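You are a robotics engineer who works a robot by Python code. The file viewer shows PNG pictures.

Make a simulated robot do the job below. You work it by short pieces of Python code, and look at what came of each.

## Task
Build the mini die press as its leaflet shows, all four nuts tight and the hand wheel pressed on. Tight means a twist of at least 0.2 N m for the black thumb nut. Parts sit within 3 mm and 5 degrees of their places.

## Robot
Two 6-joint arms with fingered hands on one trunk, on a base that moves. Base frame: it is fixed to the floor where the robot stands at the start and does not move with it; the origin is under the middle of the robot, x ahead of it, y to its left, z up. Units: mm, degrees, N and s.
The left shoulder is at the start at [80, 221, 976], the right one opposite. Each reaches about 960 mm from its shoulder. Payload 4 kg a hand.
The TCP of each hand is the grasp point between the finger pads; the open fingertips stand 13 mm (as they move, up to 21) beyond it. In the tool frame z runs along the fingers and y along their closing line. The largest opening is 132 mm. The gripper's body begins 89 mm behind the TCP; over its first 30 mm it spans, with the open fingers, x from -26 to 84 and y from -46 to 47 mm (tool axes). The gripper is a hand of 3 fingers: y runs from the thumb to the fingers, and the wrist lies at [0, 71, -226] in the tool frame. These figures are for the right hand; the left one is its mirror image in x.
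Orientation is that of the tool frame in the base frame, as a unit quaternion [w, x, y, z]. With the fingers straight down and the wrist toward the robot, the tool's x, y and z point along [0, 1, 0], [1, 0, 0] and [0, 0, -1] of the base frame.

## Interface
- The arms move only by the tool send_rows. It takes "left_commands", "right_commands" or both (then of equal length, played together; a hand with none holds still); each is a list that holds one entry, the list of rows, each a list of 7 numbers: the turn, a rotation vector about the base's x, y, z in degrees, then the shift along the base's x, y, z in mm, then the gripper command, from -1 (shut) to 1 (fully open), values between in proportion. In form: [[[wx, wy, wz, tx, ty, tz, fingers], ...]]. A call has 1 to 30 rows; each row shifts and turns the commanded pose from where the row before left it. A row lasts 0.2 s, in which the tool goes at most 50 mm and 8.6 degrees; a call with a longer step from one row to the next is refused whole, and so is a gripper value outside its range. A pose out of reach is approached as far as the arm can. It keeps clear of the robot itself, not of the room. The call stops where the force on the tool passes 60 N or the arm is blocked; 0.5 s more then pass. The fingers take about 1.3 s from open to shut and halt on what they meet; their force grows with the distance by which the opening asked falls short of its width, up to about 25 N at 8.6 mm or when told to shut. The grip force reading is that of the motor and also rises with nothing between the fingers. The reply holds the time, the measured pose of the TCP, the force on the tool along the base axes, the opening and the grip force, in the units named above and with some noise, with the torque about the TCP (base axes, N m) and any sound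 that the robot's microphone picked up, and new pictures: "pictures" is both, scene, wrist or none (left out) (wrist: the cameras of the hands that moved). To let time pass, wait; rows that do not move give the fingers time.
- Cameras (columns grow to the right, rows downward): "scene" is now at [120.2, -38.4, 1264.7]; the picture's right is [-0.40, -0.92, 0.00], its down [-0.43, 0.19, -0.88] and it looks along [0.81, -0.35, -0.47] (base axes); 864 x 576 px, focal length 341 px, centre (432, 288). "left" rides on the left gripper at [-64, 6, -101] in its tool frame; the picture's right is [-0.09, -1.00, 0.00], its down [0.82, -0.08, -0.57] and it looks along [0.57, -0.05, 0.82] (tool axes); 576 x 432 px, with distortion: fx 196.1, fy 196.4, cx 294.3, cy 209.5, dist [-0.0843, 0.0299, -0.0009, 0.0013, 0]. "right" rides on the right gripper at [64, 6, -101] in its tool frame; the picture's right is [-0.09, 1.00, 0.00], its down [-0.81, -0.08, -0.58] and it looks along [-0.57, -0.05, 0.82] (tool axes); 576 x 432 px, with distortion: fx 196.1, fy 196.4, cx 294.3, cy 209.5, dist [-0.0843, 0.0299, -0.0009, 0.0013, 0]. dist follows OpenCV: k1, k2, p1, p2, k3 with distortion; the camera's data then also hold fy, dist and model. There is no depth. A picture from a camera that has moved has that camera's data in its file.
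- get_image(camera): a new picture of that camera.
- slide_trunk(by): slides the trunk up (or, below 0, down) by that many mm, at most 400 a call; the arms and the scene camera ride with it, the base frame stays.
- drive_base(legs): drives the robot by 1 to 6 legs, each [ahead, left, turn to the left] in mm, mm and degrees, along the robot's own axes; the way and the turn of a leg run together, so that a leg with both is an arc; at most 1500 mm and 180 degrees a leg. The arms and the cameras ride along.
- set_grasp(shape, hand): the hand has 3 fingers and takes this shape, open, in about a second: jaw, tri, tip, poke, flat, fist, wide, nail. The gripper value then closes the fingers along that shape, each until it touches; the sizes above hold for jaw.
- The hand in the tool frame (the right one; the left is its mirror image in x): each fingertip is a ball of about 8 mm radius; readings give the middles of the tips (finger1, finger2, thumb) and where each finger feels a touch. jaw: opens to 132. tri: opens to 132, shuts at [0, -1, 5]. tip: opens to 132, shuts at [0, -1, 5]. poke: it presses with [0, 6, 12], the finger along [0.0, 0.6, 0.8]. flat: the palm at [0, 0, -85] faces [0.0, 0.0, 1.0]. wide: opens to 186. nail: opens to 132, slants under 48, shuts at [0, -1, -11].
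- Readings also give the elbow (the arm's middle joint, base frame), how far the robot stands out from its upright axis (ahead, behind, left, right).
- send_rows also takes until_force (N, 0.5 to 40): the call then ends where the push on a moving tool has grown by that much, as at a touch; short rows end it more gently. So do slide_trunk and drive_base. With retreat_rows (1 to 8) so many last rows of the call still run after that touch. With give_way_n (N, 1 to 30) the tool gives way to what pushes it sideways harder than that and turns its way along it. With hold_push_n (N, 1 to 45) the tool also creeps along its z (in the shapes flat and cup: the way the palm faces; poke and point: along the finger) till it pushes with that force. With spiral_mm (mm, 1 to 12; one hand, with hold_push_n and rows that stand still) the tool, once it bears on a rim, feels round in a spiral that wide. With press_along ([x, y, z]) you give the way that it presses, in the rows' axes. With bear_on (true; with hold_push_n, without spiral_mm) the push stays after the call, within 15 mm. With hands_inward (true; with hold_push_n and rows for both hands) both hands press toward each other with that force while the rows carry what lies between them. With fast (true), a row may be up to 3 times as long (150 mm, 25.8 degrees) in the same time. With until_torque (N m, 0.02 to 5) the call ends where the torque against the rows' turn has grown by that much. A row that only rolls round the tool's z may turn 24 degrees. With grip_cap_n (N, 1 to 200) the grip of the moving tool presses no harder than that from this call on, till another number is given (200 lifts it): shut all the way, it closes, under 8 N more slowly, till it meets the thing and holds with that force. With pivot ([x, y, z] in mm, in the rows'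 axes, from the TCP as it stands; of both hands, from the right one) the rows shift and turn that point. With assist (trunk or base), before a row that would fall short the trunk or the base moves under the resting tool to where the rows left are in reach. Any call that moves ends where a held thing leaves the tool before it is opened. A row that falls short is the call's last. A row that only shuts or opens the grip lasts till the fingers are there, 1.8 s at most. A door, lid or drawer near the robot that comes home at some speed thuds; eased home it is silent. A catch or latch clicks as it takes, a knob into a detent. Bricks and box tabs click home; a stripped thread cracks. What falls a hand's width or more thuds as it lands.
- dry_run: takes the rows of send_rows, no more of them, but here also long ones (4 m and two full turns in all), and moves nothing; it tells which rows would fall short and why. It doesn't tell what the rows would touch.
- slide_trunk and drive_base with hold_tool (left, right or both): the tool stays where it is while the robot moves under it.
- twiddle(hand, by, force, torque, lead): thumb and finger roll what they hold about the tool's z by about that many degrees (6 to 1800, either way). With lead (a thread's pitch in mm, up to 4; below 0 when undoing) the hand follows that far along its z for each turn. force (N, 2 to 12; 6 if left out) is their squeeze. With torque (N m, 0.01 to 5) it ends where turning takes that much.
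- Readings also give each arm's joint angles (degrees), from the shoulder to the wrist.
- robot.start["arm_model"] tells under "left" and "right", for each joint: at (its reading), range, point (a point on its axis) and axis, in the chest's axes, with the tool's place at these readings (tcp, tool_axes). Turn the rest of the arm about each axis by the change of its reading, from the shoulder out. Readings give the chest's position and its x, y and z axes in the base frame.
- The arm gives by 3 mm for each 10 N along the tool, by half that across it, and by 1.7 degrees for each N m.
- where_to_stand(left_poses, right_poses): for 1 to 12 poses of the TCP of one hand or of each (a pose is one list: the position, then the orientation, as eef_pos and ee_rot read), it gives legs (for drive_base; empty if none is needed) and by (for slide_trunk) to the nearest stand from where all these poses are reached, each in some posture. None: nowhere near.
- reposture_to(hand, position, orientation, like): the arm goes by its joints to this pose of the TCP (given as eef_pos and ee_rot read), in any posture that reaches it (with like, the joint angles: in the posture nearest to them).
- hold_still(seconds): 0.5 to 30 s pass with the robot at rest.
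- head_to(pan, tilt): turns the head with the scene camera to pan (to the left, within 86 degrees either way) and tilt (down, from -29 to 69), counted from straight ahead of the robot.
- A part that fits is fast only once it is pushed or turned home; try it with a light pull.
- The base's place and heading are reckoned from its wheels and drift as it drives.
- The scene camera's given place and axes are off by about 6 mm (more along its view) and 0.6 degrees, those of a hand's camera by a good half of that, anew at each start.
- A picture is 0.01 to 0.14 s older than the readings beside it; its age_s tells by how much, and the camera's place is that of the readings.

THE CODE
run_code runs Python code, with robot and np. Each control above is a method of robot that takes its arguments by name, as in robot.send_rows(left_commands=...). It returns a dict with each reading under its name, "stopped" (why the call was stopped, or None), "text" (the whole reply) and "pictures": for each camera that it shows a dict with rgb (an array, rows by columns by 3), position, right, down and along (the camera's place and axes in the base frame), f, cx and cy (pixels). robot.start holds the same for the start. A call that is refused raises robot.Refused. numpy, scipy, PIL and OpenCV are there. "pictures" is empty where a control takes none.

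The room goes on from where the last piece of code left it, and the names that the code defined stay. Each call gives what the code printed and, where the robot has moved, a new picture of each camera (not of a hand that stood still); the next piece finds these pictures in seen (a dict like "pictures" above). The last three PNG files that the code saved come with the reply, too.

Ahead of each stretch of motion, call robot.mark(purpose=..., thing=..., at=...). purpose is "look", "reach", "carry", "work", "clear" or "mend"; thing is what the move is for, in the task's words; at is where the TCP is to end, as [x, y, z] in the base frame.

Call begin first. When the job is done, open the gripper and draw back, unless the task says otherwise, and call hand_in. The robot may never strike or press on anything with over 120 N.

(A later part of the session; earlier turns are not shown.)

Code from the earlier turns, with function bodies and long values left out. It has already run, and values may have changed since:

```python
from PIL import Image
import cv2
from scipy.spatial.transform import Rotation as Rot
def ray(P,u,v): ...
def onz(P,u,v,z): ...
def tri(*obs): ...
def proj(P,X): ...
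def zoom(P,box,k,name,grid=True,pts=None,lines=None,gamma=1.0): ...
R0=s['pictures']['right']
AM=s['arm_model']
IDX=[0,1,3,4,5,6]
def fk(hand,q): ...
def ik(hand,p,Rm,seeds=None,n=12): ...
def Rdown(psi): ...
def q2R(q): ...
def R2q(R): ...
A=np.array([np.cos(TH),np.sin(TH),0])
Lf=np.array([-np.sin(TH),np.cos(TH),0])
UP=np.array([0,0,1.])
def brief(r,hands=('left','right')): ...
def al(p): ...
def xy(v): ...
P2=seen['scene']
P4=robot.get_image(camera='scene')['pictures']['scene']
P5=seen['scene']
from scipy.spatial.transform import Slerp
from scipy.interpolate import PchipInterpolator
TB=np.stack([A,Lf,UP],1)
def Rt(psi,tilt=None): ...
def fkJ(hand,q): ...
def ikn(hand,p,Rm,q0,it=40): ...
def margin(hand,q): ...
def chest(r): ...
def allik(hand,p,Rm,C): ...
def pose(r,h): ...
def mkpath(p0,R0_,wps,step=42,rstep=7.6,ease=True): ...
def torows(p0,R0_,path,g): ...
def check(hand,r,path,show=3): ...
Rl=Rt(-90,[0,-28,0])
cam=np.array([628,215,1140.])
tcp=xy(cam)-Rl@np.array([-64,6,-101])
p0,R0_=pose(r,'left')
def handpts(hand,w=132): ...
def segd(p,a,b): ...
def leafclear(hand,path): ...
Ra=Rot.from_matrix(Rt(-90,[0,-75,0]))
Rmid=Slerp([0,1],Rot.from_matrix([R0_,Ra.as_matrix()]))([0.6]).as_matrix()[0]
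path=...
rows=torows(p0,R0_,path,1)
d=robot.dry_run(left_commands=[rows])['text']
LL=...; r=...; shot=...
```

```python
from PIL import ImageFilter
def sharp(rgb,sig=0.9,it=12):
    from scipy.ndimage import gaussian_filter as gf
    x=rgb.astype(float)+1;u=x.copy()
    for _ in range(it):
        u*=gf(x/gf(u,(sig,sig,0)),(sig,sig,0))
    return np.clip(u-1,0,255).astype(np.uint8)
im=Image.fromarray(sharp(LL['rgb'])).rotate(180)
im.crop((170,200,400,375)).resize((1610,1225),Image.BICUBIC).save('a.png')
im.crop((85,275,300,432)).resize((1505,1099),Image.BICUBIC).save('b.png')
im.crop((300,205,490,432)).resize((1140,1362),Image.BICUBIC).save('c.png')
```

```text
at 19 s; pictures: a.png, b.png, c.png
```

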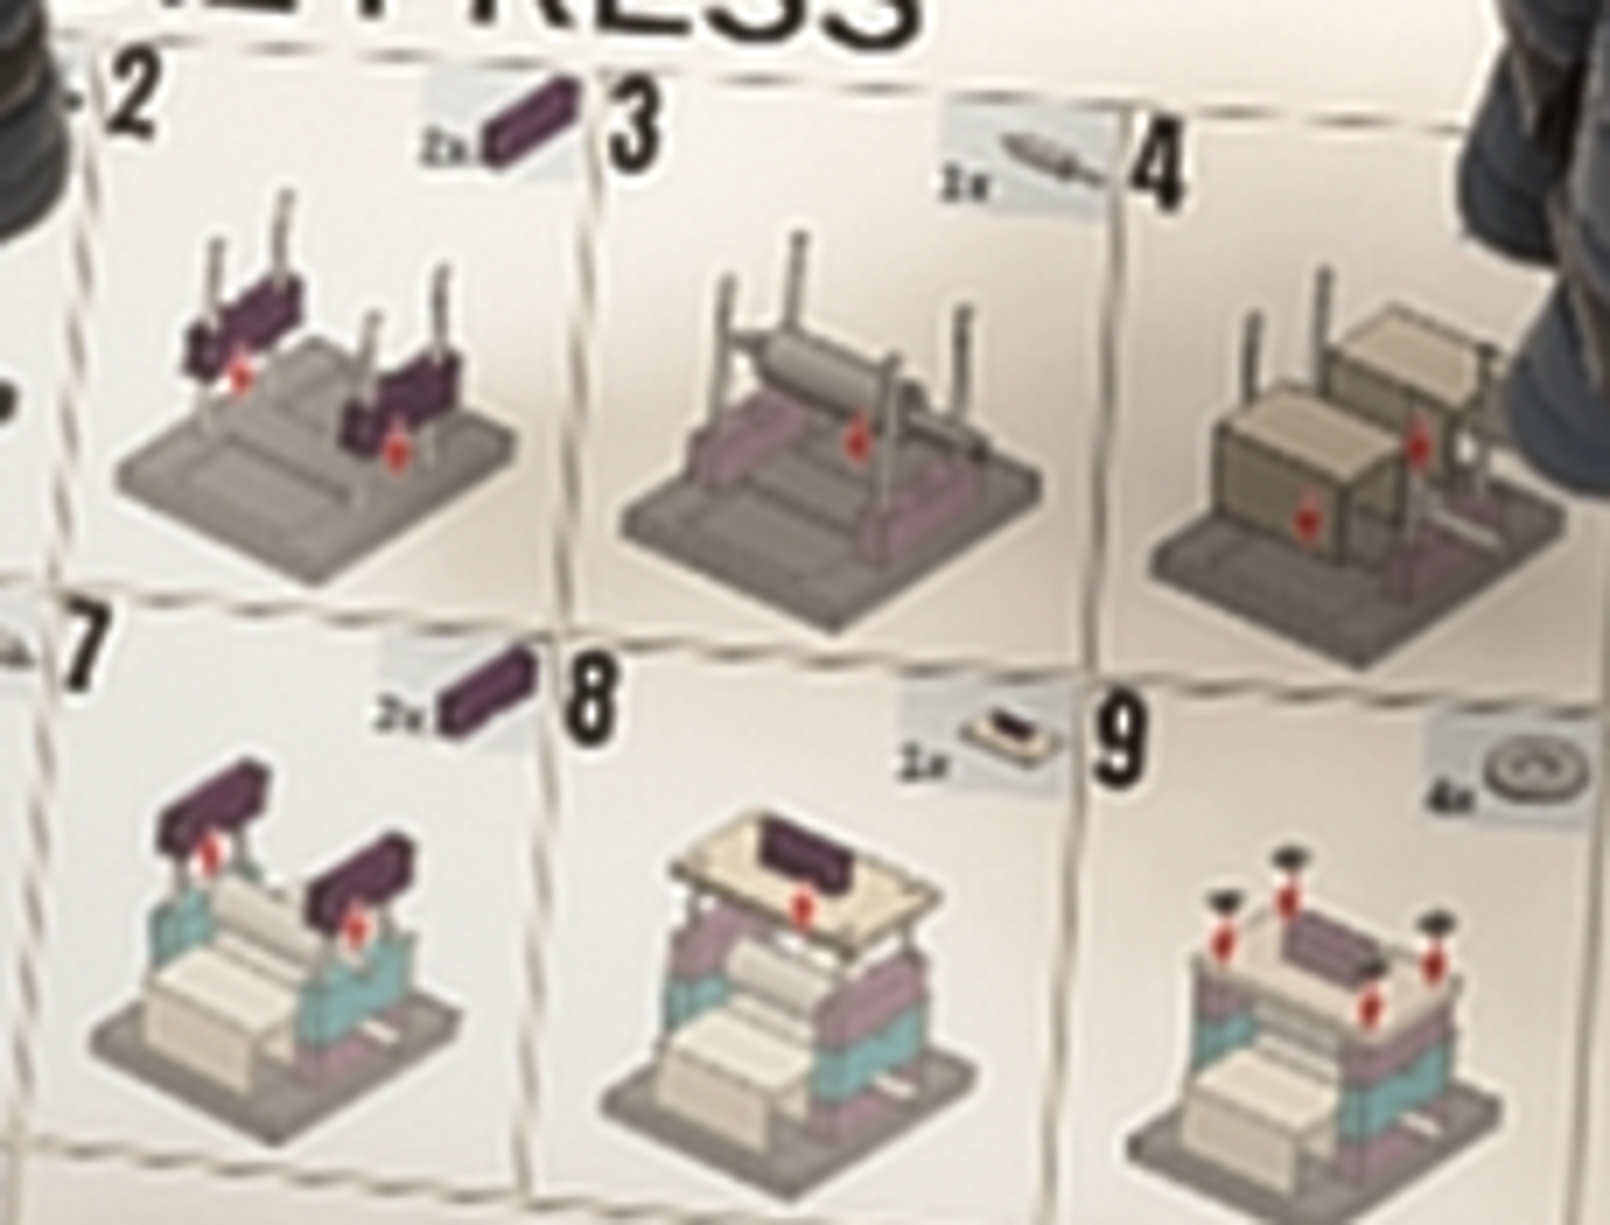

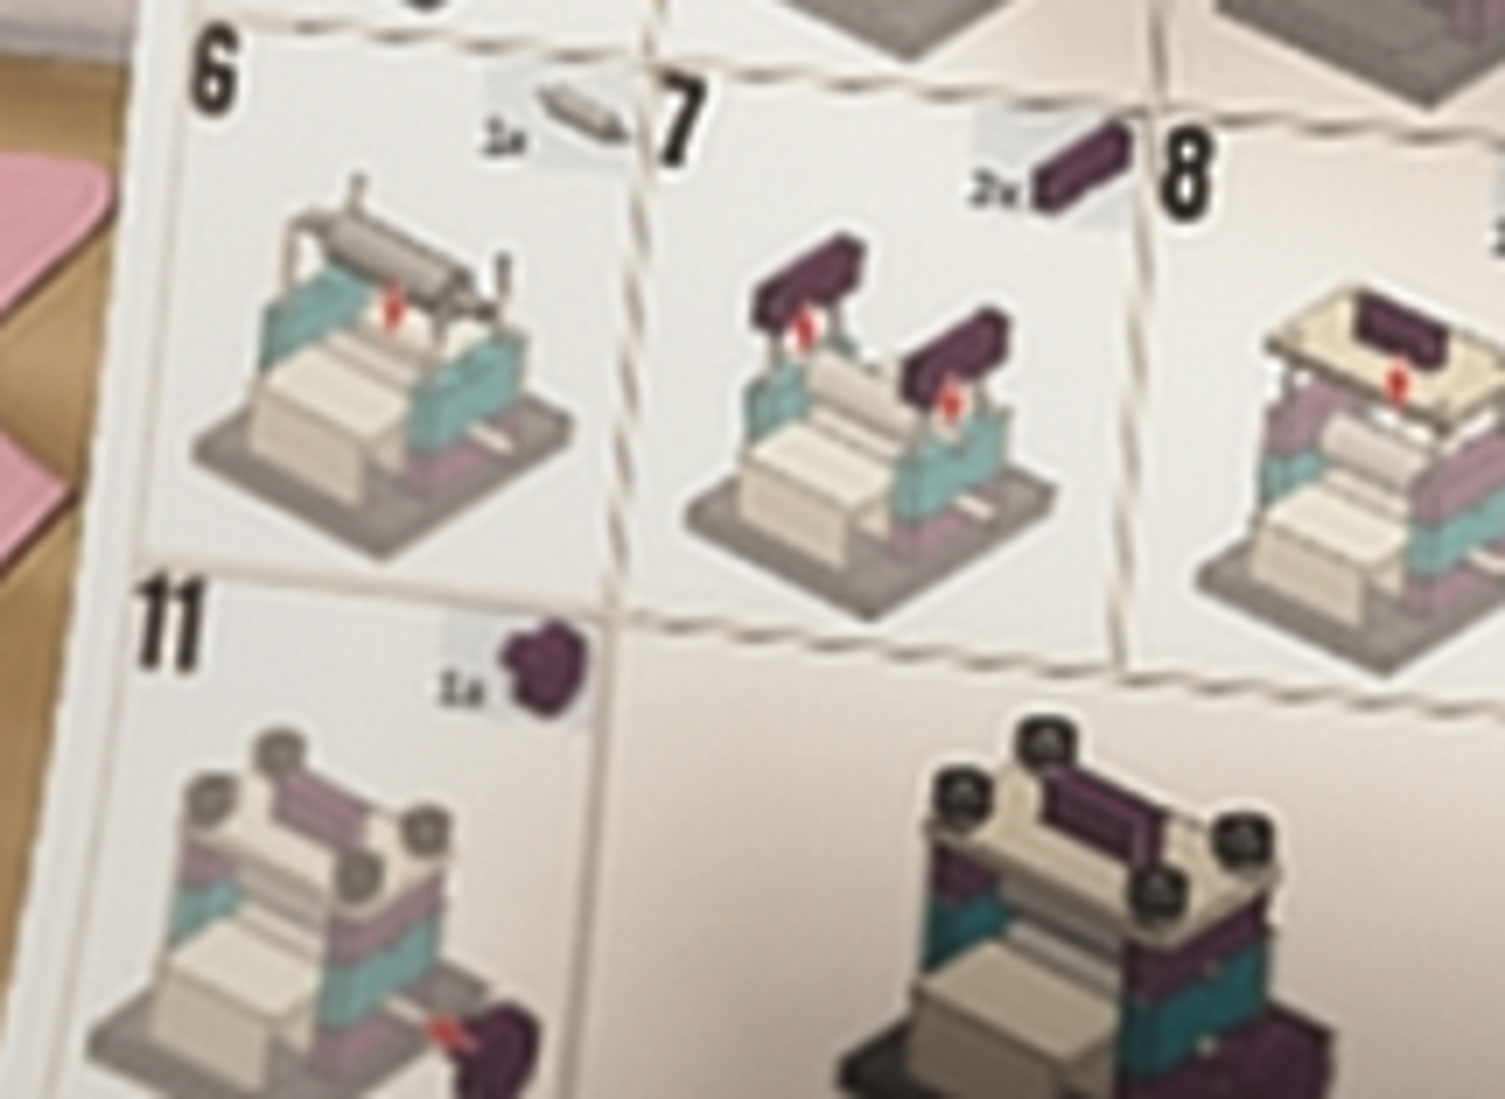

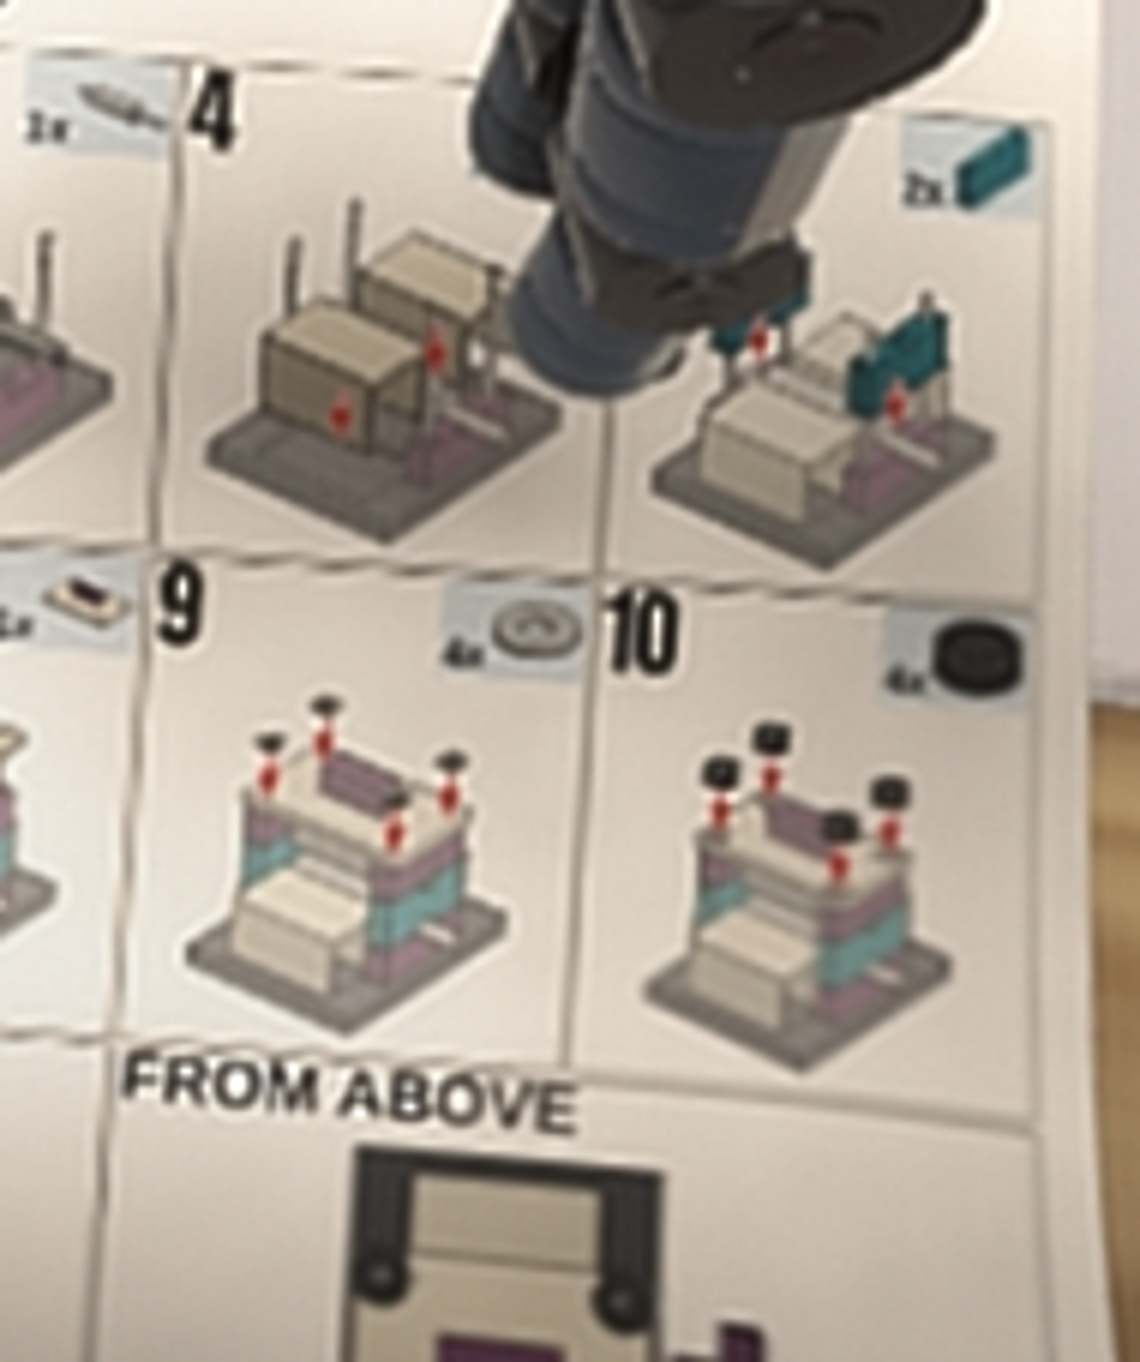

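```python
Z=832
def z5(x,y): return 370+x/7-0.5,265+y/7-0.5
def z2(x,y): return 600+x/6-0.5,300+y/6-0.5
pairs={'rodBL_top':((763,483),(1003,308)),'rodFL_top':((837,570),(1190,442)),'rodBR_top':((941,402),(1406,326)),'rodBL_foot':((745,622),(853,620)),'rodFL_foot':((811,712),(1013,776)),'rodBR_foot':((918,542),(1224,644)),'rodFR_foot':((988,632),(1421,800)),
'p1F':((457,934),(280,772)),'p1B':((395,827),(185,613)),'p2F':((580,896),(527,813)),'p2B':((516,791),(405,649)),'t1F':((686,832),(759,801)),'t1B':((617,733),(614,637)),
'p3F':((359,729),(138,496)),'p3B':((302,635),(66,383)),'p4F':((450,679),(300,494)),'p4B':((394,587),(215,381)),'t2F':((552,630),(488,491)),'t2B':((492,543),(390,375)),
'plFL':((844,211),(1020,268)),'plBL':((790,149),(908,188)),'plFR':((987,153),(1303,279)),'matLF':((443,1090),(207,993)),'baseFL':((857,812),(1128,950)),'baseBL':((667,555),(680,505)),'tab2FRtop':((503,283),(437,146)),'tab2FLtop':((376,330),(224,142)),'tab2FLbot':((382,388),(203,237)),'tab2BLtop':((331,278),(171,73)),'axleL':((643,396),(645,338))}
for n,(a_,b_) in pairs.items():
    X,e=tri((P5,*z5(*a_)),(P2,*z2(*b_)));print(n,al(X),e)
for n,(x,y,h) in dict(nut1=(1137,497,12),nut2=(1236,455,12),nut3=(1231,570,12),nut4=(1327,532,12),wheel=(1036,258,28),w1=(1013,460,6),w4=(1205,372,6),matRF=(1443,570,0),matRB=(912,52,0),tab1=(203,350,42),roll2=(660,255,14),roll1=(740,355,14)).items():
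    print(n,al(onz(P5,*z5(x,y),Z+h)))
print('wall',al(onz(P4,537,182,Z-3)),al(onz(P4,640,250,Z-3)),al(onz(P5,330,331,Z-3)),'edge',al(onz(P5,500,414,Z-3)),al(onz(P5,300,520,Z-3)))
print('base front',onz(R0,285,40,200),onz(R0,285,40,120),tri((R0,263,67.5),(seen.get('right',R0),275,70)))
```

```text
rodBL_top [ 529.7 -485.8  957. ] [2.4, 2.4]
rodFL_top [ 476.6 -487.5  956.5] [2.3, 2.3]
rodBR_top [ 529.4 -581.7  957.3] [2.8, 2.8]
rodBL_foot [ 530.8 -488.7  850. ] [2.3, 2.3]
rodFL_foot [ 474.9 -487.5  851. ] [2.8, 2.8]
rodBR_foot [ 531.7 -588.6  847.5] [1.8, 1.8]
rodFR_foot [ 471.9 -582.9  852.8] [1.3, 1.3]
p1F [ 451.7 -293.   860.7] [3.0, 3.0]
p1B [ 508.  -293.8  860. ] [3.4, 3.4]
p2F [ 441.2 -345.7  862.9] [2.9, 2.9]
p2B [ 498.8 -347.9  859.8] [2.9, 2.9]
t1F [ 442.1 -397.9  870.3] [2.6, 2.6]
t1B [ 498.  -398.3  868.8] [2.9, 2.9]
p3F [ 560.4 -303.2  857.2] [3.5, 3.5]
p3B [ 618.5 -304.1  854.9] [4.3, 4.3]
p4F [ 562.9 -350.7  859.1] [3.5, 3.5]
p4B [ 622.1 -353.1  855.6] [3.6, 3.6]
t2F [ 560.6 -401.9  865.3] [2.9, 2.9]
t2B [ 616.1 -402.1  865.5] [3.4, 3.4]
plFL [ 738.8 -694.9  838.7] [3.2, 3.2]
plBL [ 795.3 -697.3  837.8] [3.0, 3.0]
plFR [ 739.2 -793.1  838.4] [2.4, 2.4]
matLF [ 406.5 -261.8  835. ] [2.9, 2.9]
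baseFL [ 425.5 -477.6  847.2] [2.3, 2.3]
baseBL [ 585.5 -480.   843.1] [1.6, 1.6]
tab2FRtop [ 753.4 -486.5  872.6] [4.3, 4.3]
tab2FLtop [ 762.3 -416.   865.2] [3.5, 3.5]
tab2FLbot [ 756.8 -415.7  825.4] [3.3, 3.3]
tab2BLtop [ 796.3 -407.9  876.3] [3.8, 3.8]
axleL [ 674.8 -523.2  843.7] [2.8, 2.8]
nut1 [ 506.1 -701.   844. ]
nut2 [ 503.2 -762.   844. ]
nut3 [ 450.5 -711.7  844. ]
nut4 [ 445.7 -768.2  844. ]
wheel [ 648.  -747.9  860. ]
w1 [ 557.  -665.7  838. ]
w4 [ 556.1 -790.1  838. ]
matRF [ 407.1 -810.8  832. ]
matRB [ 837.4 -811.4  832. ]
tab1 [ 786.8 -326.8  874. ]
roll2 [ 755.5 -580.9  846. ]
roll1 [ 675.  -579.2  846. ]
wall [ 856.4 -927.7  829. ] [ 414.  -913.1  829. ] [868.6 -94.8 829. ] edge [ 334.7 -441.4  829. ] [347.3 128.7 829. ]
base front [228.3 -50.2 200. ] [226.1 -40.1 120. ] (array([  -46.6,   -90.2, -1125.8]), [19.4, 19.4])
at 19 s; pictures: none, as the robot has not moved
```

```python
def Rr(psi,lean_a=0,lean_l=0):
    # lean_a: rotation about table a axis (+: wrist goes to the right); lean_l: about l (+: wrist goes away from robot)
    return TB@Rot.from_rotvec(np.radians([0,lean_l,0])).as_matrix()@Rot.from_rotvec(np.radians([lean_a,0,0])).as_matrix()@Rdown(psi)
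Lp={'blk1':([480,-293,858],Rr(90)),'blk1up':([480,-293,1000],Rr(90)),'blk6':([590,-402,865],Rr(90)),'Ltop':([502,-487,1010],Rr(90)),'Lbot':([502,-487,872],Rr(90)),'Rtop':([502,-583,1010],Rr(90)),'Rbot':([502,-583,872],Rr(90))}
Rp={'rol1':([675,-580,848],Rr(180)),'rol2':([755,-580,848],Rr(180)),'rolup':([502,-535,1010],Rr(180)),'rolbot':([502,-535,872],Rr(180)),'tab1':([782,-327,868],Rr(180,20)),'tab2':([778,-450,868],Rr(180,10)),'tabF':([460,-535,882],Rr(180,20,-8)),'tabR':([544,-535,882],Rr(180,10,8)),'plate':([767,-745,850],Rr(180)),'w4':([556,-790,845],Rr(180)),'nutFL':([474,-487,985],Rr(-150)),'nutBR':([530,-583,965],Rr(-150)),'nut4':([446,-768,845],Rr(180)),'whl':([648,-748,858],Rr(-90,0,-40)),'whl2':([502,-640,872],Rr(180,50))}
def stand(a,l,zs):
    C=(xy([a,l,zs]),TB)
    for hand,D in(('left',Lp),('right',Rp)):
        for n,(p,R_) in D.items():
            q,e,ps=ikn(hand,TB.T@(xy(p)-C[0]),TB.T@R_,[0,15,0,90,25,-75,140],80)
            print(hand[0],n.ljust(7),q[IDX].round(),'m%.0f'%margin(hand,q),'e%.0f'%e,'elb',al(TB@ps[2]+C[0]).round())
stand(60,-235,1385)
print('shelf',al(onz(R0,335,70,80)),al(onz(P4,480,490,60)),al(onz(P4,566,410,0)))
```

```text
l blk1    [-31.   4. 104.  33. -85. 126.] m30 e0 elb [ 193.  -47. 1014.]
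l blk1up  [ -31.   12.  119.   35. -105.  139.] m10 e0 elb [ 240.  -76. 1027.]
l blk6    [-35.  28.  72.  33. -76. 124.] m39 e0 elb [ 309. -134. 1071.]
l Ltop    [-48.  32.  90.  26. -90. 145.] m25 e0 elb [ 294. -186. 1088.]
l Lbot    [-48.  26.  76.  27. -72. 136.] m36 e0 elb [ 273. -162. 1065.]
l Rtop    [-54.  44.  69.  23. -79. 146.] m26 e0 elb [ 307. -245. 1140.]
l Rbot    [-54.  41.  51.  26. -60. 137.] m35 e0 elb [ 300. -235. 1126.]
r rol1    [ 15.  16.  87.  11. -64. 164.] m8 e0 elb [ 274. -492. 1035.]
r rol2    [ 13.  29.  67.  10. -57. 165.] m7 e0 elb [ 349. -504. 1076.]
r rolup   [ 15.   1. 136.  10. -98. 170.] m2 e0 elb [ 180. -467. 1011.]
r rolbot  [ 15. -10. 121.  10. -72. 165.] m7 e0 elb [ 110. -448. 1010.]
r tab1    [ -5.  32.  63.  15. -53. 188.] m-16 e0 elb [ 369. -435. 1088.]
r tab2    [  3.  31.  66.  12. -58. 178.] m-6 e0 elb [ 364. -469. 1083.]
r tabF    [ 35. -16. 124.  41. -76. 152.] m20 e0 elb [  85. -418. 1014.]
r tabR    [ 18.   3. 110.  17. -84. 169.] m3 e0 elb [ 191. -473. 1013.]
r plate   [ 27.  45.  40.  23. -50. 143.] m29 e0 elb [ 397. -590. 1147.]
r w4      [ 44.  16.  86.  28. -73. 135.] m37 e0 elb [ 239. -552. 1035.]
r nutFL   [  14.   -5.  138.   27. -100.  149.] m9 e0 elb [ 142. -457. 1008.]
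r nutBR   [  26.    5.  122.   33. -100.  138.] m15 e0 elb [ 203. -487. 1015.]
r nut4    [ 53.   2. 104.  31. -81. 129.] m34 e0 elb [ 171. -498. 1012.]
r whl     [ 45.  21.  72.  54. -98.  36.] m17 e0 elb [ 260. -576. 1049.]
r whl2    [ 51.  12.  82.  61. -95. 154.] m18 e0 elb [ 213. -547. 1027.]
shelf [ 354.2 -303.4   80. ] [ 269.4 -375.4   60. ] [ 360.6 -892.5    0. ]
at 19 s; pictures: none, as the robot has not moved
```

```python
def stand(a,l,zs,hand,D,seed):
    c=xy([a,l,zs]);print('---',a,l,zs,hand)
    for n,(p,R_) in D.items():
        q,e,ps=ikn(hand,TB.T@(xy(p)-c),TB.T@R_,seed,80)
        print(n.ljust(7),q[IDX].round(),'m%.0f'%margin(hand,q),'e%.0f'%e,'elb',al(TB@ps[2]+c).round())
sA=[0,15,0,90,25,-75,140];sC=[0,15,0,90,-25,-75,-140]
def blocks(le): return {'blk1':([480,-293,858],Rr(-90,0,le)),'blk6':([588,-402,865],Rr(-90,0,le)),'Ltop':([502,-487,1000],Rr(-90,0,le)),'Lbot':([502,-487,872],Rr(-90,0,le)),'Rtop':([502,-583,1000],Rr(-90,0,le)),'Rbot':([502,-583,872],Rr(-90,0,le))}
LC={'rol1':([675,-580,848],Rr(180)),'rol2':([755,-580,848],Rr(180)),'rolup':([502,-535,1000],Rr(180)),'rolbot':([502,-535,872],Rr(180)),'tab1':([782,-330,868],Rr(180)),'tab2':([778,-450,868],Rr(180)),'tabF':([460,-535,882],Rr(180,0,-8)),'tabR':([544,-535,882],Rr(180,0,8))}
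stand(65,-430,1370,'left',LC,sC)
stand(65,-430,1370,'right',blocks(0),sA)
stand(65,-430,1370,'right',blocks(-18),sA)
stand(65,-430,1520,'right',blocks(0),sA)
```

```text
--- 65 -430 1370 left
rol1    [ -39.   35.   59.  -27.  -64. -136.] m36 e0 elb [ 336. -364. 1086.]
rol2    [ -34.   56.   20.  -31.  -46. -130.] m18 e0 elb [ 418. -397. 1194.]
rolup   [ -49.   18.  113.  -29. -101. -145.] m14 e0 elb [ 246. -325. 1026.]
rolbot  [ -49.   10.  101.  -29.  -83. -135.] m32 e0 elb [ 212. -286. 1008.]
tab1    [ -12.   33.   66.   -9.  -60. -166.] m6 e0 elb [ 375. -258. 1077.]
tab2    [ -23.   40.   54.  -17.  -58. -152.] m20 e0 elb [ 391. -315. 1106.]
tabF    [ -57.    3.  109.  -39.  -83. -129.] m32 e0 elb [ 177. -259.  998.]
tabR    [ -42.   18.   93.  -21.  -87. -141.] m28 e0 elb [ 259. -312. 1026.]
--- 65 -430 1370 right
blk1    [-41.  11.  98.  30. -82. 133.] m33 e0 elb [ 225. -582. 1009.]
blk6    [-22.  16.  92.  37. -91. 118.] m24 e0 elb [ 275. -598. 1021.]
Ltop    [ -15.   10.  125.   44. -116.  131.] m-1 e0 elb [ 244. -625. 1008.]
Lbot    [-15.   0. 113.  39. -99. 116.] m16 e0 elb [ 184. -640.  996.]
Rtop    [   0.    9.  127.   51. -124.  124.] m-9 e0 elb [ 238. -652. 1005.]
Rbot    [   0.   -1.  115.   43. -108.  105.] m7 e0 elb [ 174. -651.  995.]
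--- 65 -430 1370 right
blk1    [-47.   3. 106.  17. -69. 130.] m41 e0 elb [ 182. -610.  998.]
blk6    [-25.   6. 103.  29. -77. 111.] m38 e0 elb [ 216. -617. 1002.]
Ltop    [ -18.   -0.  136.   34. -103.  119.] m11 e0 elb [ 180. -639.  995.]
Lbot    [-18. -10. 122.  33. -83. 106.] m25 e0 elb [ 117. -660.  995.]
Rtop    [   1.   -2.  138.   44. -111.  109.] m4 e0 elb [ 168. -651.  994.]
Rbot    [  1. -12. 124.  40. -93.  92.] m22 e0 elb [ 100. -650.  996.]
--- 65 -430 1520 right
blk1    [-41.  11.  73.  34. -60. 119.] m53 e0 elb [ 225. -582. 1159.]
blk6    [-22.  17.  66.  39. -70. 102.] m45 e0 elb [ 278. -597. 1172.]
Ltop    [-15.  -0. 110.  39. -96. 114.] m19 e0 elb [ 178. -642. 1145.]
Lbot    [-15.  -1.  90.  39. -80. 100.] m35 e0 elb [ 172. -643. 1145.]
Rtop    [   0.   -2.  112.   42. -106.  103.] m9 e0 elb [ 168. -651. 1144.]
Rbot    [  0.  -3.  92.  40. -89.  89.] m26 e0 elb [ 161. -651. 1144.]
at 19 s; pictures: none, as the robot has not moved
```

```python
def goto(hand,wps,g,step=42,rstep=7.6,pictures='none',dry=True,show=0,**kw):
    global r
    p0,R0_=pose(r,hand)
    path=mkpath(p0,R0_,wps,step,rstep)
    if callable(g): gs=[g((i+1)/len(path)) for i in range(len(path))]
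    else: gs=g
    rows=torows(p0,R0_,path,gs)
    if dry:
        check(hand,r,path,show)
    for i in range(0,len(rows),30):
        r=robot.send_rows(**{hand+'_commands':[rows[i:i+30]]},pictures=pictures,**kw)
        if r['stopped']: break
    brief(r,(hand,));print('  al',al(r[hand+'_eef_pos']),'aim',al(wps[-1][0]))
    return r
Rl2=Rt(-90,[0,-9,0]);tcp2=xy([652,125,1132])-Rl2@np.array([-64,6,-101]);print(al(tcp2))
p0,R0_=pose(r,'left');path=mkpath(p0,R0_,[(tcp2,Rl2)],30,6);check('left',r,path,2);cl=leafclear('left',path);print(cl)
if cl.min()>22:
    robot.mark(purpose="look", thing="leaflet's last row", at=list(tcp2))
    goto('left',[(tcp2,Rl2)],1,30,6)
    LL2=shot('left',6)
    im=Image.fromarray(sharp(LL2['rgb'])).rotate(180);im.crop((100,150,480,400)).resize((1520,1000),Image.BICUBIC).save('a.png')
```

```text
[ 731.   131.  1042.3]
0 tcp [ 730.  209. 1081.] q [ 16.  30.  79. -42. -87. -83.] elb [ 297.  163. 1210.] wr [ 632.  139. 1284.] e0
2 tcp [ 731.  164. 1059.] q [ 12.  37.  66. -42. -92. -82.] elb [ 329.  142. 1238.] wr [ 668.   94. 1276.] e0
4 tcp [ 731.  131. 1042.] q [ 10.  44.  52. -41. -94. -80.] elb [ 358.  125. 1270.] wr [ 696.   60. 1265.] e0
rows 5 min margin 21 max joint step 9
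[ 43.  34. 193.]
rows 5 min margin 21 max joint step 9
t 20.9 stopped: None
  left [640.1, 376.2, 1042.7] [-0.013, 0.981, 0.178, 0.078] F [0.5, -0.2, -0.1] T [0.05, 0.01, -0.01] w 131.9 g 0.0 q [9.6, 43.4, 0.0, 52.6, -40.9, -94.7, -79.6]
  > left joints allow a turn about the tool's z of: [80.0, -50.0]
  al [ 730.9  130.8 1042.7] aim [ 731.   131.  1042.3]
at 21 s; pictures: scene, left, a.png
```

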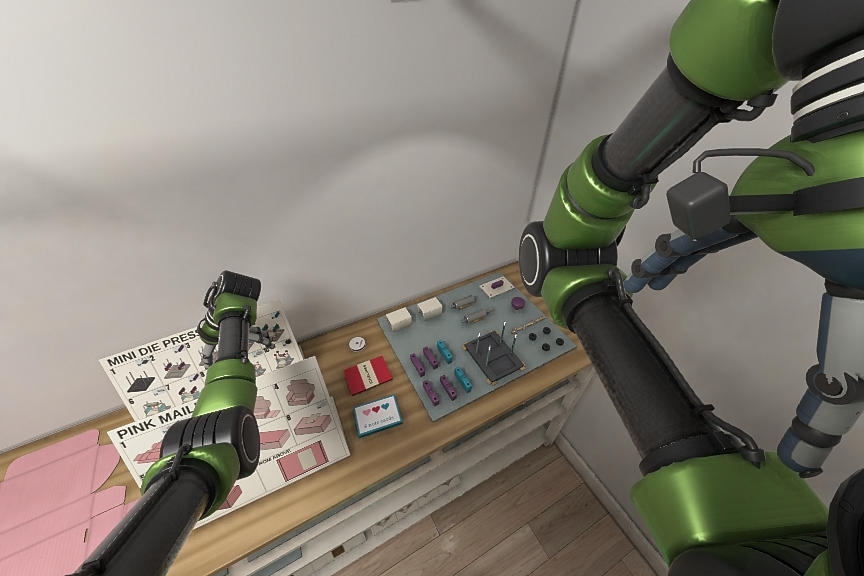

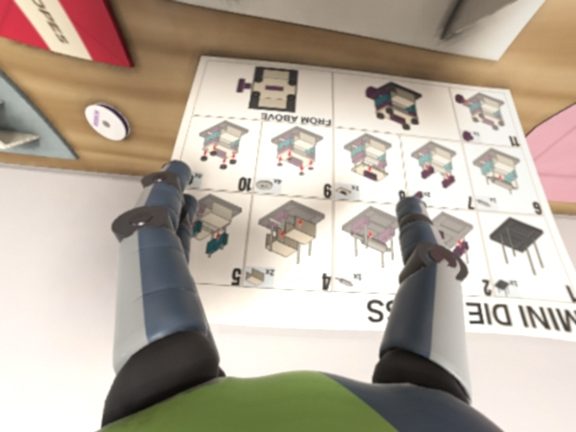

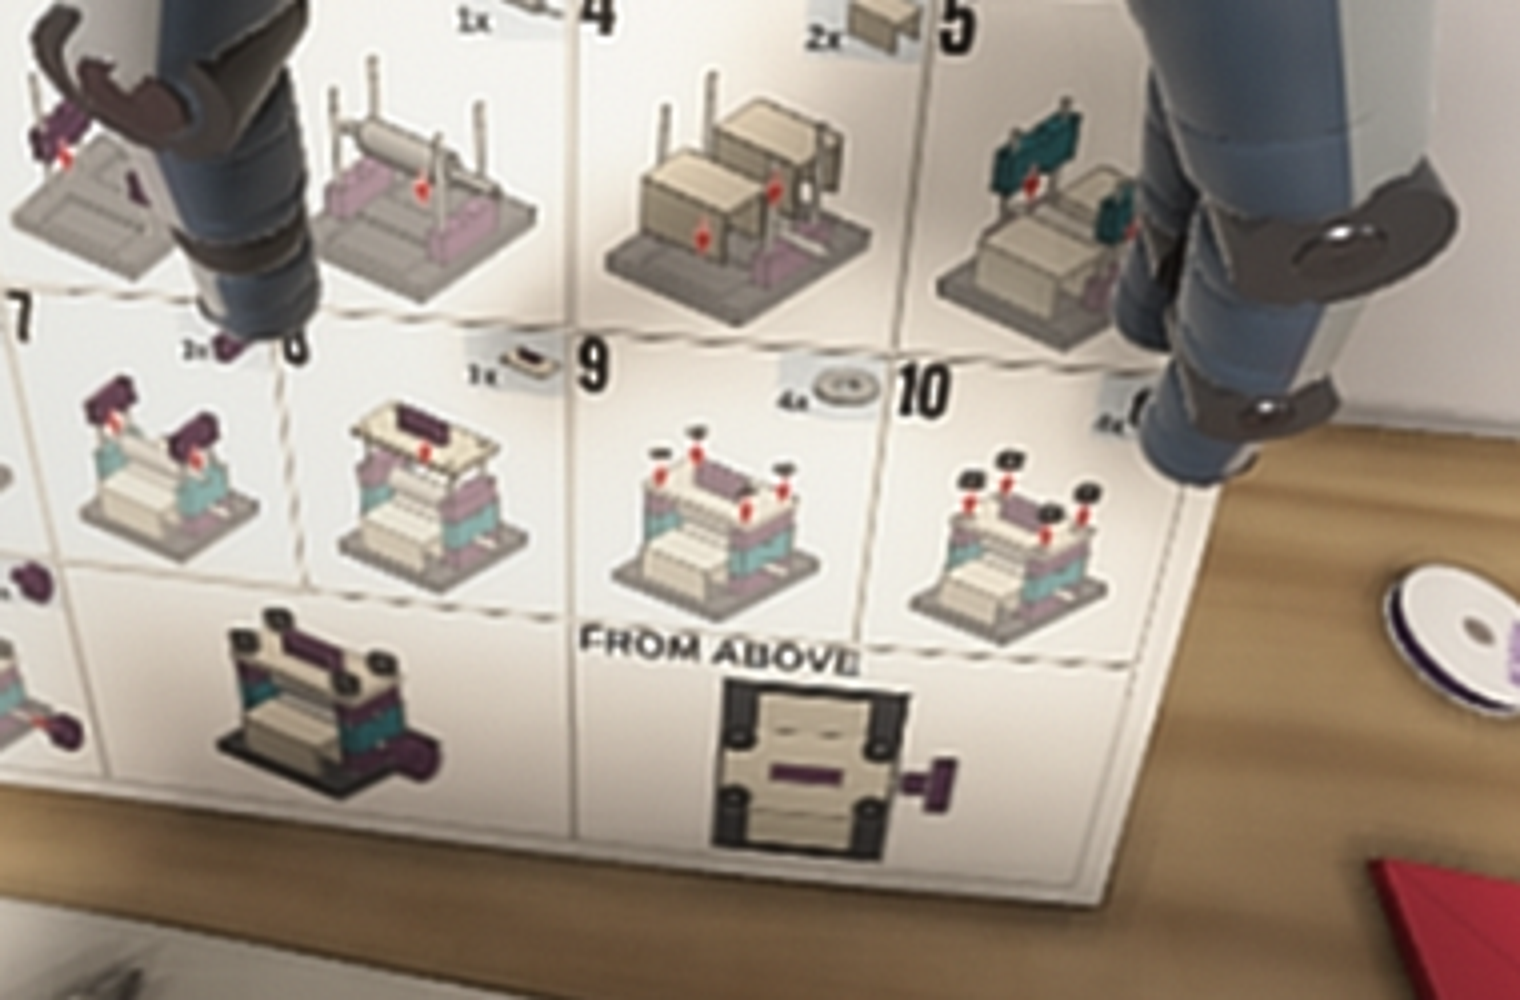

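```python
def jpath(hand,r,qs,n=40):
    c,Rc=chest(r);Q=np.array([r[hand+'_joint angles']]+list(qs),float)
    T=np.r_[0,np.cumsum(np.abs(np.diff(Q,axis=0)).max(1))];f=PchipInterpolator(T,Q)
    out=[]
    for t in np.linspace(0,T[-1],n+1)[1:]:
        a,b,_,_=fkJ(hand,f(t));out.append((Rc@a+c,Rc@b))
    return out
STAND=np.array([62,-205,1375.])
c,Rc=chest(r)
def qrel(hand,p,R_,seed): return ikn(hand,TB.T@xy(np.array(p)-STAND),TB.T@R_,seed,80)[0]
qL=qrel('left',[490,-320,985],Rr(90),sA);print(qL)
qR=qrel('right',[600,-690,1000],Rr(-170),sA);print(qR)
q1=ikn('left',Rc.T@(xy([690,110,1175])-c),Rc.T@Rt(-80,[0,-35,0]),r['left_joint angles'])[0];print(q1)
q2=np.array([-5,18,0,108,0,-85,15.])
wp=jpath('left',r,[q1,q2,qL])
p0,R0_=pose(r,'left');path=mkpath(p0,R0_,wp);check('left',r,path,2);print(leafclear('left',path))
print([al(p).round() for p,_ in jpath('right',r,[qR],6)])
```

```text
[-37.2  17.1   0.  111.2  31.3 -99.8 140.7]
[ 35.4  23.4   0.  104.2  27.4 -96.4 145.5]
[   4.8   28.1    0.    96.9  -46.8 -105.   -72.8]
0 tcp [ 731.  130. 1063.] q [  9.  41.  59. -42. -97. -79.] elb [ 347.  124. 1258.] wr [ 684.   56. 1283.] e0
2 tcp [ 714.  123. 1140.] q [   7.   33.   84.  -46. -103.  -77.] elb [ 309.  122. 1223.] wr [ 622.   47. 1344.] e0
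4 tcp [ 687.   95. 1176.] q [   4.   26.   99.  -45. -104.  -68.] elb [ 268.  121. 1195.] wr [ 555.   34. 1363.] e0
6 tcp [ 694.   54. 1182.] q [   2.   23.  102.  -37. -100.  -54.] elb [ 251.  120. 1186.] wr [ 535.   25. 1355.] e0
8 tcp [ 700.   17. 1194.] q [  1.  22. 104. -29. -96. -41.] elb [ 240.  119. 1181.] wr [ 523.   19. 1350.] e0
10 tcp [ 702.  -14. 1207.] q [ -0.  20. 105. -22. -93. -28.] elb [ 232.  119. 1177.] wr [ 512.   12. 1346.] e0
12 tcp [ 700.  -40. 1220.] q [ -2.  19. 106. -14. -89. -15.] elb [ 226.  118. 1174.] wr [ 504.    6. 1343.] e0
14 tcp [ 695.  -62. 1229.] q [ -3.  19. 107.  -7. -87.  -2.] elb [ 220.  117. 1172.] wr [ 495.   -2. 1341.] e0
16 tcp [ 686.  -80. 1233.] q [ -5.  18. 108.  -1. -85.  12.] elb [ 215.  114. 1171.] wr [ 487.  -12. 1340.] e0
18 tcp [ 672.  -99. 1229.] q [ -7.  18. 108.   4. -85.  26.] elb [ 211.  109. 1170.] wr [ 477.  -28. 1342.] e0
20 tcp [ 650. -123. 1219.] q [-10.  18. 109.   9. -85.  41.] elb [ 207.  103. 1170.] wr [ 464.  -46. 1344.] e0
22 tcp [ 620. -150. 1205.] q [-13.  18. 110.  14. -86.  56.] elb [ 202.   96. 1169.] wr [ 449.  -66. 1345.] e0
24 tcp [ 578. -181. 1187.] q [-17.  17. 110.  18. -87.  72.] elb [ 195.   89. 1169.] wr [ 431.  -88. 1347.] e0
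26 tcp [ 525. -212. 1167.] q [-21.  17. 111.  22. -88.  87.] elb [ 188.   81. 1169.] wr [ 410. -112. 1348.] e0
28 tcp [ 460. -238. 1149.] q [-25.  17. 111.  26. -91. 104.] elb [ 180.   73. 1169.] wr [ 384. -137. 1349.] e0
30 tcp [ 386. -255. 1135.] q [-30.  17. 111.  29. -94. 120.] elb [ 170.   64. 1169.] wr [ 355. -162. 1350.] e0
32 tcp [ 306. -260. 1126.] q [-36.  17. 111.  31. -99. 137.] elb [ 158.   56. 1168.] wr [ 321. -187. 1350.] e0
33 tcp [ 287. -258. 1125.] q [ -37.   17.  111.   31. -100.  141.] elb [ 155.   54. 1168.] wr [ 312. -192. 1350.] e0
rows 34 min margin 10 max joint step 13
[ 57.  44. 213.]
[array([ -24., -333., 1676.]), array([  22., -423., 1828.]), array([ 195., -585., 1857.]), array([ 354., -736., 1673.]), array([ 376., -763., 1370.]), array([ 261., -644., 1139.])]
at 21 s; pictures: none, as the robot has not moved
```

```python
path=mkpath(p0,R0_,wp,47,8.5,ease=False);print(len(path))
rows=torows(p0,R0_,path,1);print(max(np.linalg.norm(x[:3]) for x in rows))
d=robot.dry_run(left_commands=[rows[:30]])['text'];print(d)
if d.startswith('every') and len(rows)<=30:
    robot.mark(purpose="reach", thing="first purple block", at=list(path[-1][0]))
    r=robot.send_rows(left_commands=[rows]);brief(r,('left',))
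    pR,RR=jpath('right',r,[qR],1)[-1]
    robot.mark(purpose="reach", thing="long roller", at=list(pR))
    try:
        r=robot.reposture_to(hand='right',position=[float(x) for x in pR],orientation=R2q(RR),like=[float(x) for x in qR]);brief(r)
    except robot.Refused as e: print('refused',e)
```

```text
29
8.408201345227914
every row is in reach
left fingertips at the last pose, as now bent (base frame): [[370.0, -68.0, 1119.0], [346.0, -68.0, 1119.0], [357.0, -217.0, 1120.0]]
t 27.8 stopped: None
  left [357.3, -141.7, 1124.0] [-0.002, 0.002, 1.0, 0.001] F [-0.6, -0.6, 0.1] T [0.01, -0.02, 0.01] w 131.9 g 0.0 q [-36.9, 17.0, 0.0, 111.5, 31.6, -100.2, 140.5]
  > left joints allow a turn about the tool's z of: [30.0, -30.0]
t 37.2 stopped: None
  left [357.5, -141.7, 1123.9] [-0.002, 0.002, 1.0, 0.001] F [-0.4, 0.1, 0.2] T [0.07, 0.01, -0.05] w 131.9 g 0.0 q [-36.8, 16.9, 0.0, 111.6, 31.7, -100.2, 140.4]
  right [466.2, -514.1, 1139.8] [0.003, 0.766, -0.643, -0.003] F [0.2, -0.2, -0.5] T [0.02, -0.02, 0.0] w 132.0 g 0.0 q [35.2, 23.6, 0.0, 104.3, 27.2, -96.7, 145.4]
at 37 s; pictures: scene, right, left
```

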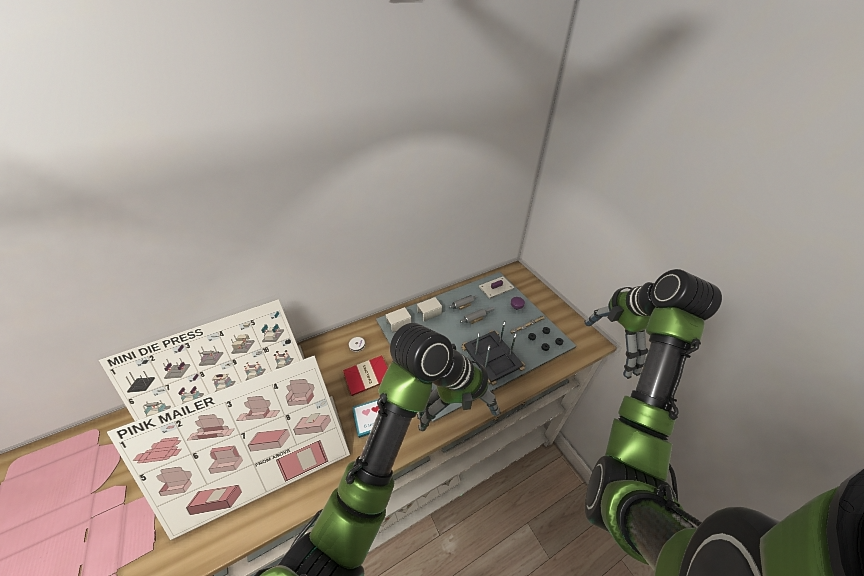

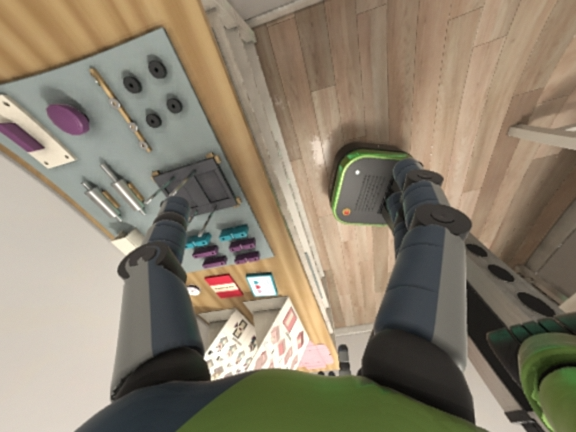

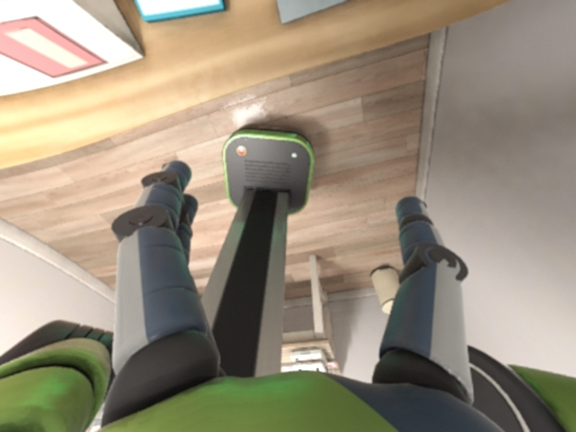

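```python
R1=shot('right');L1=shot('left');P6=shot('scene')
X,e=tri((R1,346.5,212),(L1,242,151));print('button',X-[-73,-27,0],e);zb=X[2]
for u,v in((333,200),(340,165),(352,151),(380,149),(336,219),(350,224)):print(onz(R1,u,v,zb-15)-[-73,-27,0])
for u,v in((268,130),(240,130),(227,140),(223,160),(300,135),(314,160)):print(onz(L1,u,v,zb-15)-[-73,-27,0])
print('edge',[al(onz(R1,u,v,829)) for u,v in((201,0),(240,105),(290,250))],[al(onz(L1,u,v,829)) for u,v in((10,166),(250,82),(440,28))])
print('shelf',[al(onz(R1,u,v,60)) for u,v in((262,70),(290,160),(320,270))])
print('mat',tri((R1,163,27),(P6,576,346)),al(tri((R1,163,27),(P6,576,346))[0]),al(tri((L1,281,23),(R1,273,253))[0]))
```

```text
button [154.5 127.1 263.5] [5.7, 5.7]
[257.1  55.7 248.5]
[ 262.1 -166.8  248.5]
[ 215.7 -248.1  248.5]
[  71.9 -272.4  248.5]
[209.6 196.4 248.5]
[108.4 230.5 248.5]
[257.1  -0.4 248.5]
[246.9 134.9 248.5]
[193.8 203.  248.5]
[ 86.8 234.7 248.5]
[ 246.5 -156.   248.5]
[ 126.2 -241.9  248.5]
edge [array([ 350.4, -837.4,  829. ]), array([ 352.3, -688.1,  829. ]), array([ 370.4, -286.9,  829. ])] [array([356.7, 383.3, 829. ]), array([ 359.3, -195.4,  829. ]), array([ 349.6, -506.3,  829. ])]
shelf [array([ 386.3, -774.1,   60. ]), array([ 383.5, -277.8,   60. ]), array([413.3, 837.1,  60. ])]
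mat (array([ 684.4, -632.5,  813.4]), [8.9, 8.9]) [ 422.5 -830.7  813.4] [ 426.8 -271.5  812.8]
at 37 s; pictures: none, as the robot has not moved
```

```python
x,y,h=r['robot x, y, heading'];tgt=xy([62,-205,0]);dth=np.radians(20.0-h)
D=Rot.from_euler('z',-np.radians(h)-dth/2).apply(tgt-np.array([x,y,0]))/(np.sin(dth/2)/(dth/2));print(D)
robot.mark(purpose="reach", thing="stand before the press kit", at=list(xy([490,-320,985])))
r=robot.drive_base(legs=[[float(D[0]),float(D[1]),float(np.degrees(dth))]]);brief(r);print(r['robot x, y, heading'],al(r['chest position']))
if r['stopped'] is None:
    r=robot.head_to(pan=-36,tilt=50)
    R2=shot('right');L2=shot('left');P7=shot('scene')
    r=robot.slide_trunk(by=float(1372-r['chest position'][2]));brief(r);print(al(r['chest position']),al(r['left_eef_pos']),al(r['right_eef_pos']))
    R3=shot('right');L3=shot('left');P8=shot('scene')
```

```text
[ 175.8 -177.2    0. ]
t 39.6 stopped: None
  left [574.7, -130.9, 1123.9] [-0.003, -0.172, 0.985, 0.002] F [0.6, -0.7, 0.4] T [0.0, -0.01, 0.0] w 131.9 g 0.0 q [-36.7, 17.0, 0.0, 111.4, 31.7, -100.2, 140.4]
  right [806.3, -445.8, 1138.1] [0.003, 0.866, -0.499, -0.002] F [0.2, -0.3, -0.2] T [-0.02, 0.0, -0.02] w 132.0 g 0.0 q [35.3, 23.5, 0.0, 104.3, 27.2, -96.7, 145.4]
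[131.6, -174.4, 20.1] [  66.2 -209.7 1516.4]
t 43.4 stopped: None
  left [574.5, -130.4, 982.2] [-0.002, -0.172, 0.985, 0.001] F [-0.4, 0.1, -0.8] T [0.0, 0.01, 0.0] w 131.9 g 0.0 q [-36.7, 17.0, 0.0, 111.3, 31.7, -100.2, 140.3]
  right [803.0, -444.2, 996.3] [0.002, 0.866, -0.499, -0.001] F [0.5, 0.3, -0.6] T [0.0, -0.03, -0.03] w 132.0 g 0.1 q [35.3, 23.5, 0.0, 104.3, 27.2, -96.6, 145.4]
[  62.8 -208.6 1373.4] [ 493.6 -321.6  982.2] [ 599.  -695.2  996.3]
at 43 s; pictures: scene, right, left
```

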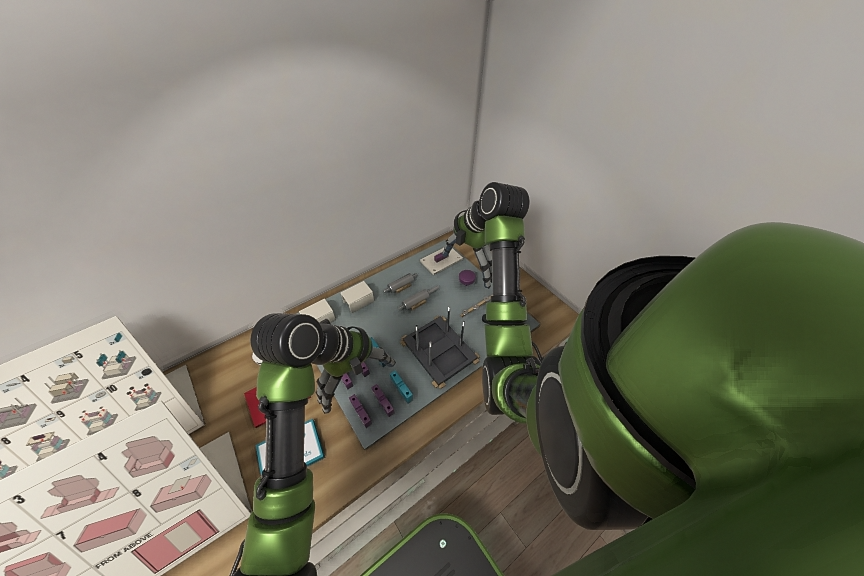

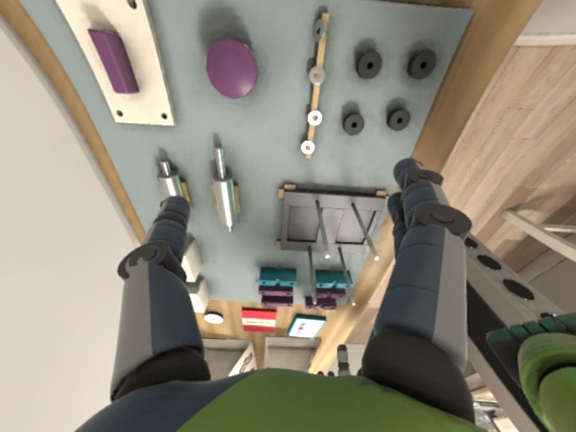

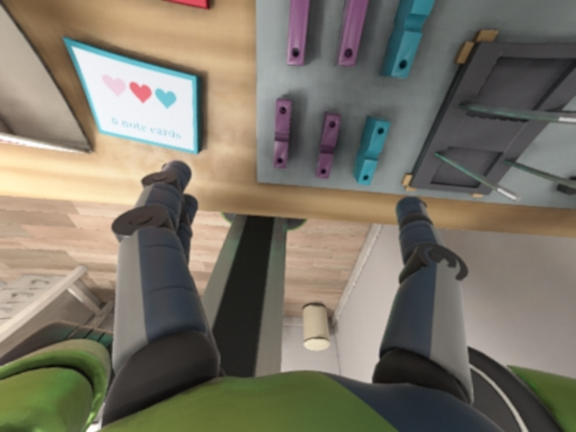

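```python
def S(P):
    Q=dict(P);Q['rgb']=sharp(P['rgb'],0.8,8);return Q
zoom(S(L3),(250,0,576,220),5,'a.png')
zoom(S(L2),(250,0,500,170),6,'b.png')
zoom(S(R3),(245,170,400,320),9,'c.png')
```

```text
at 43 s; pictures: a.png, b.png, c.png
```

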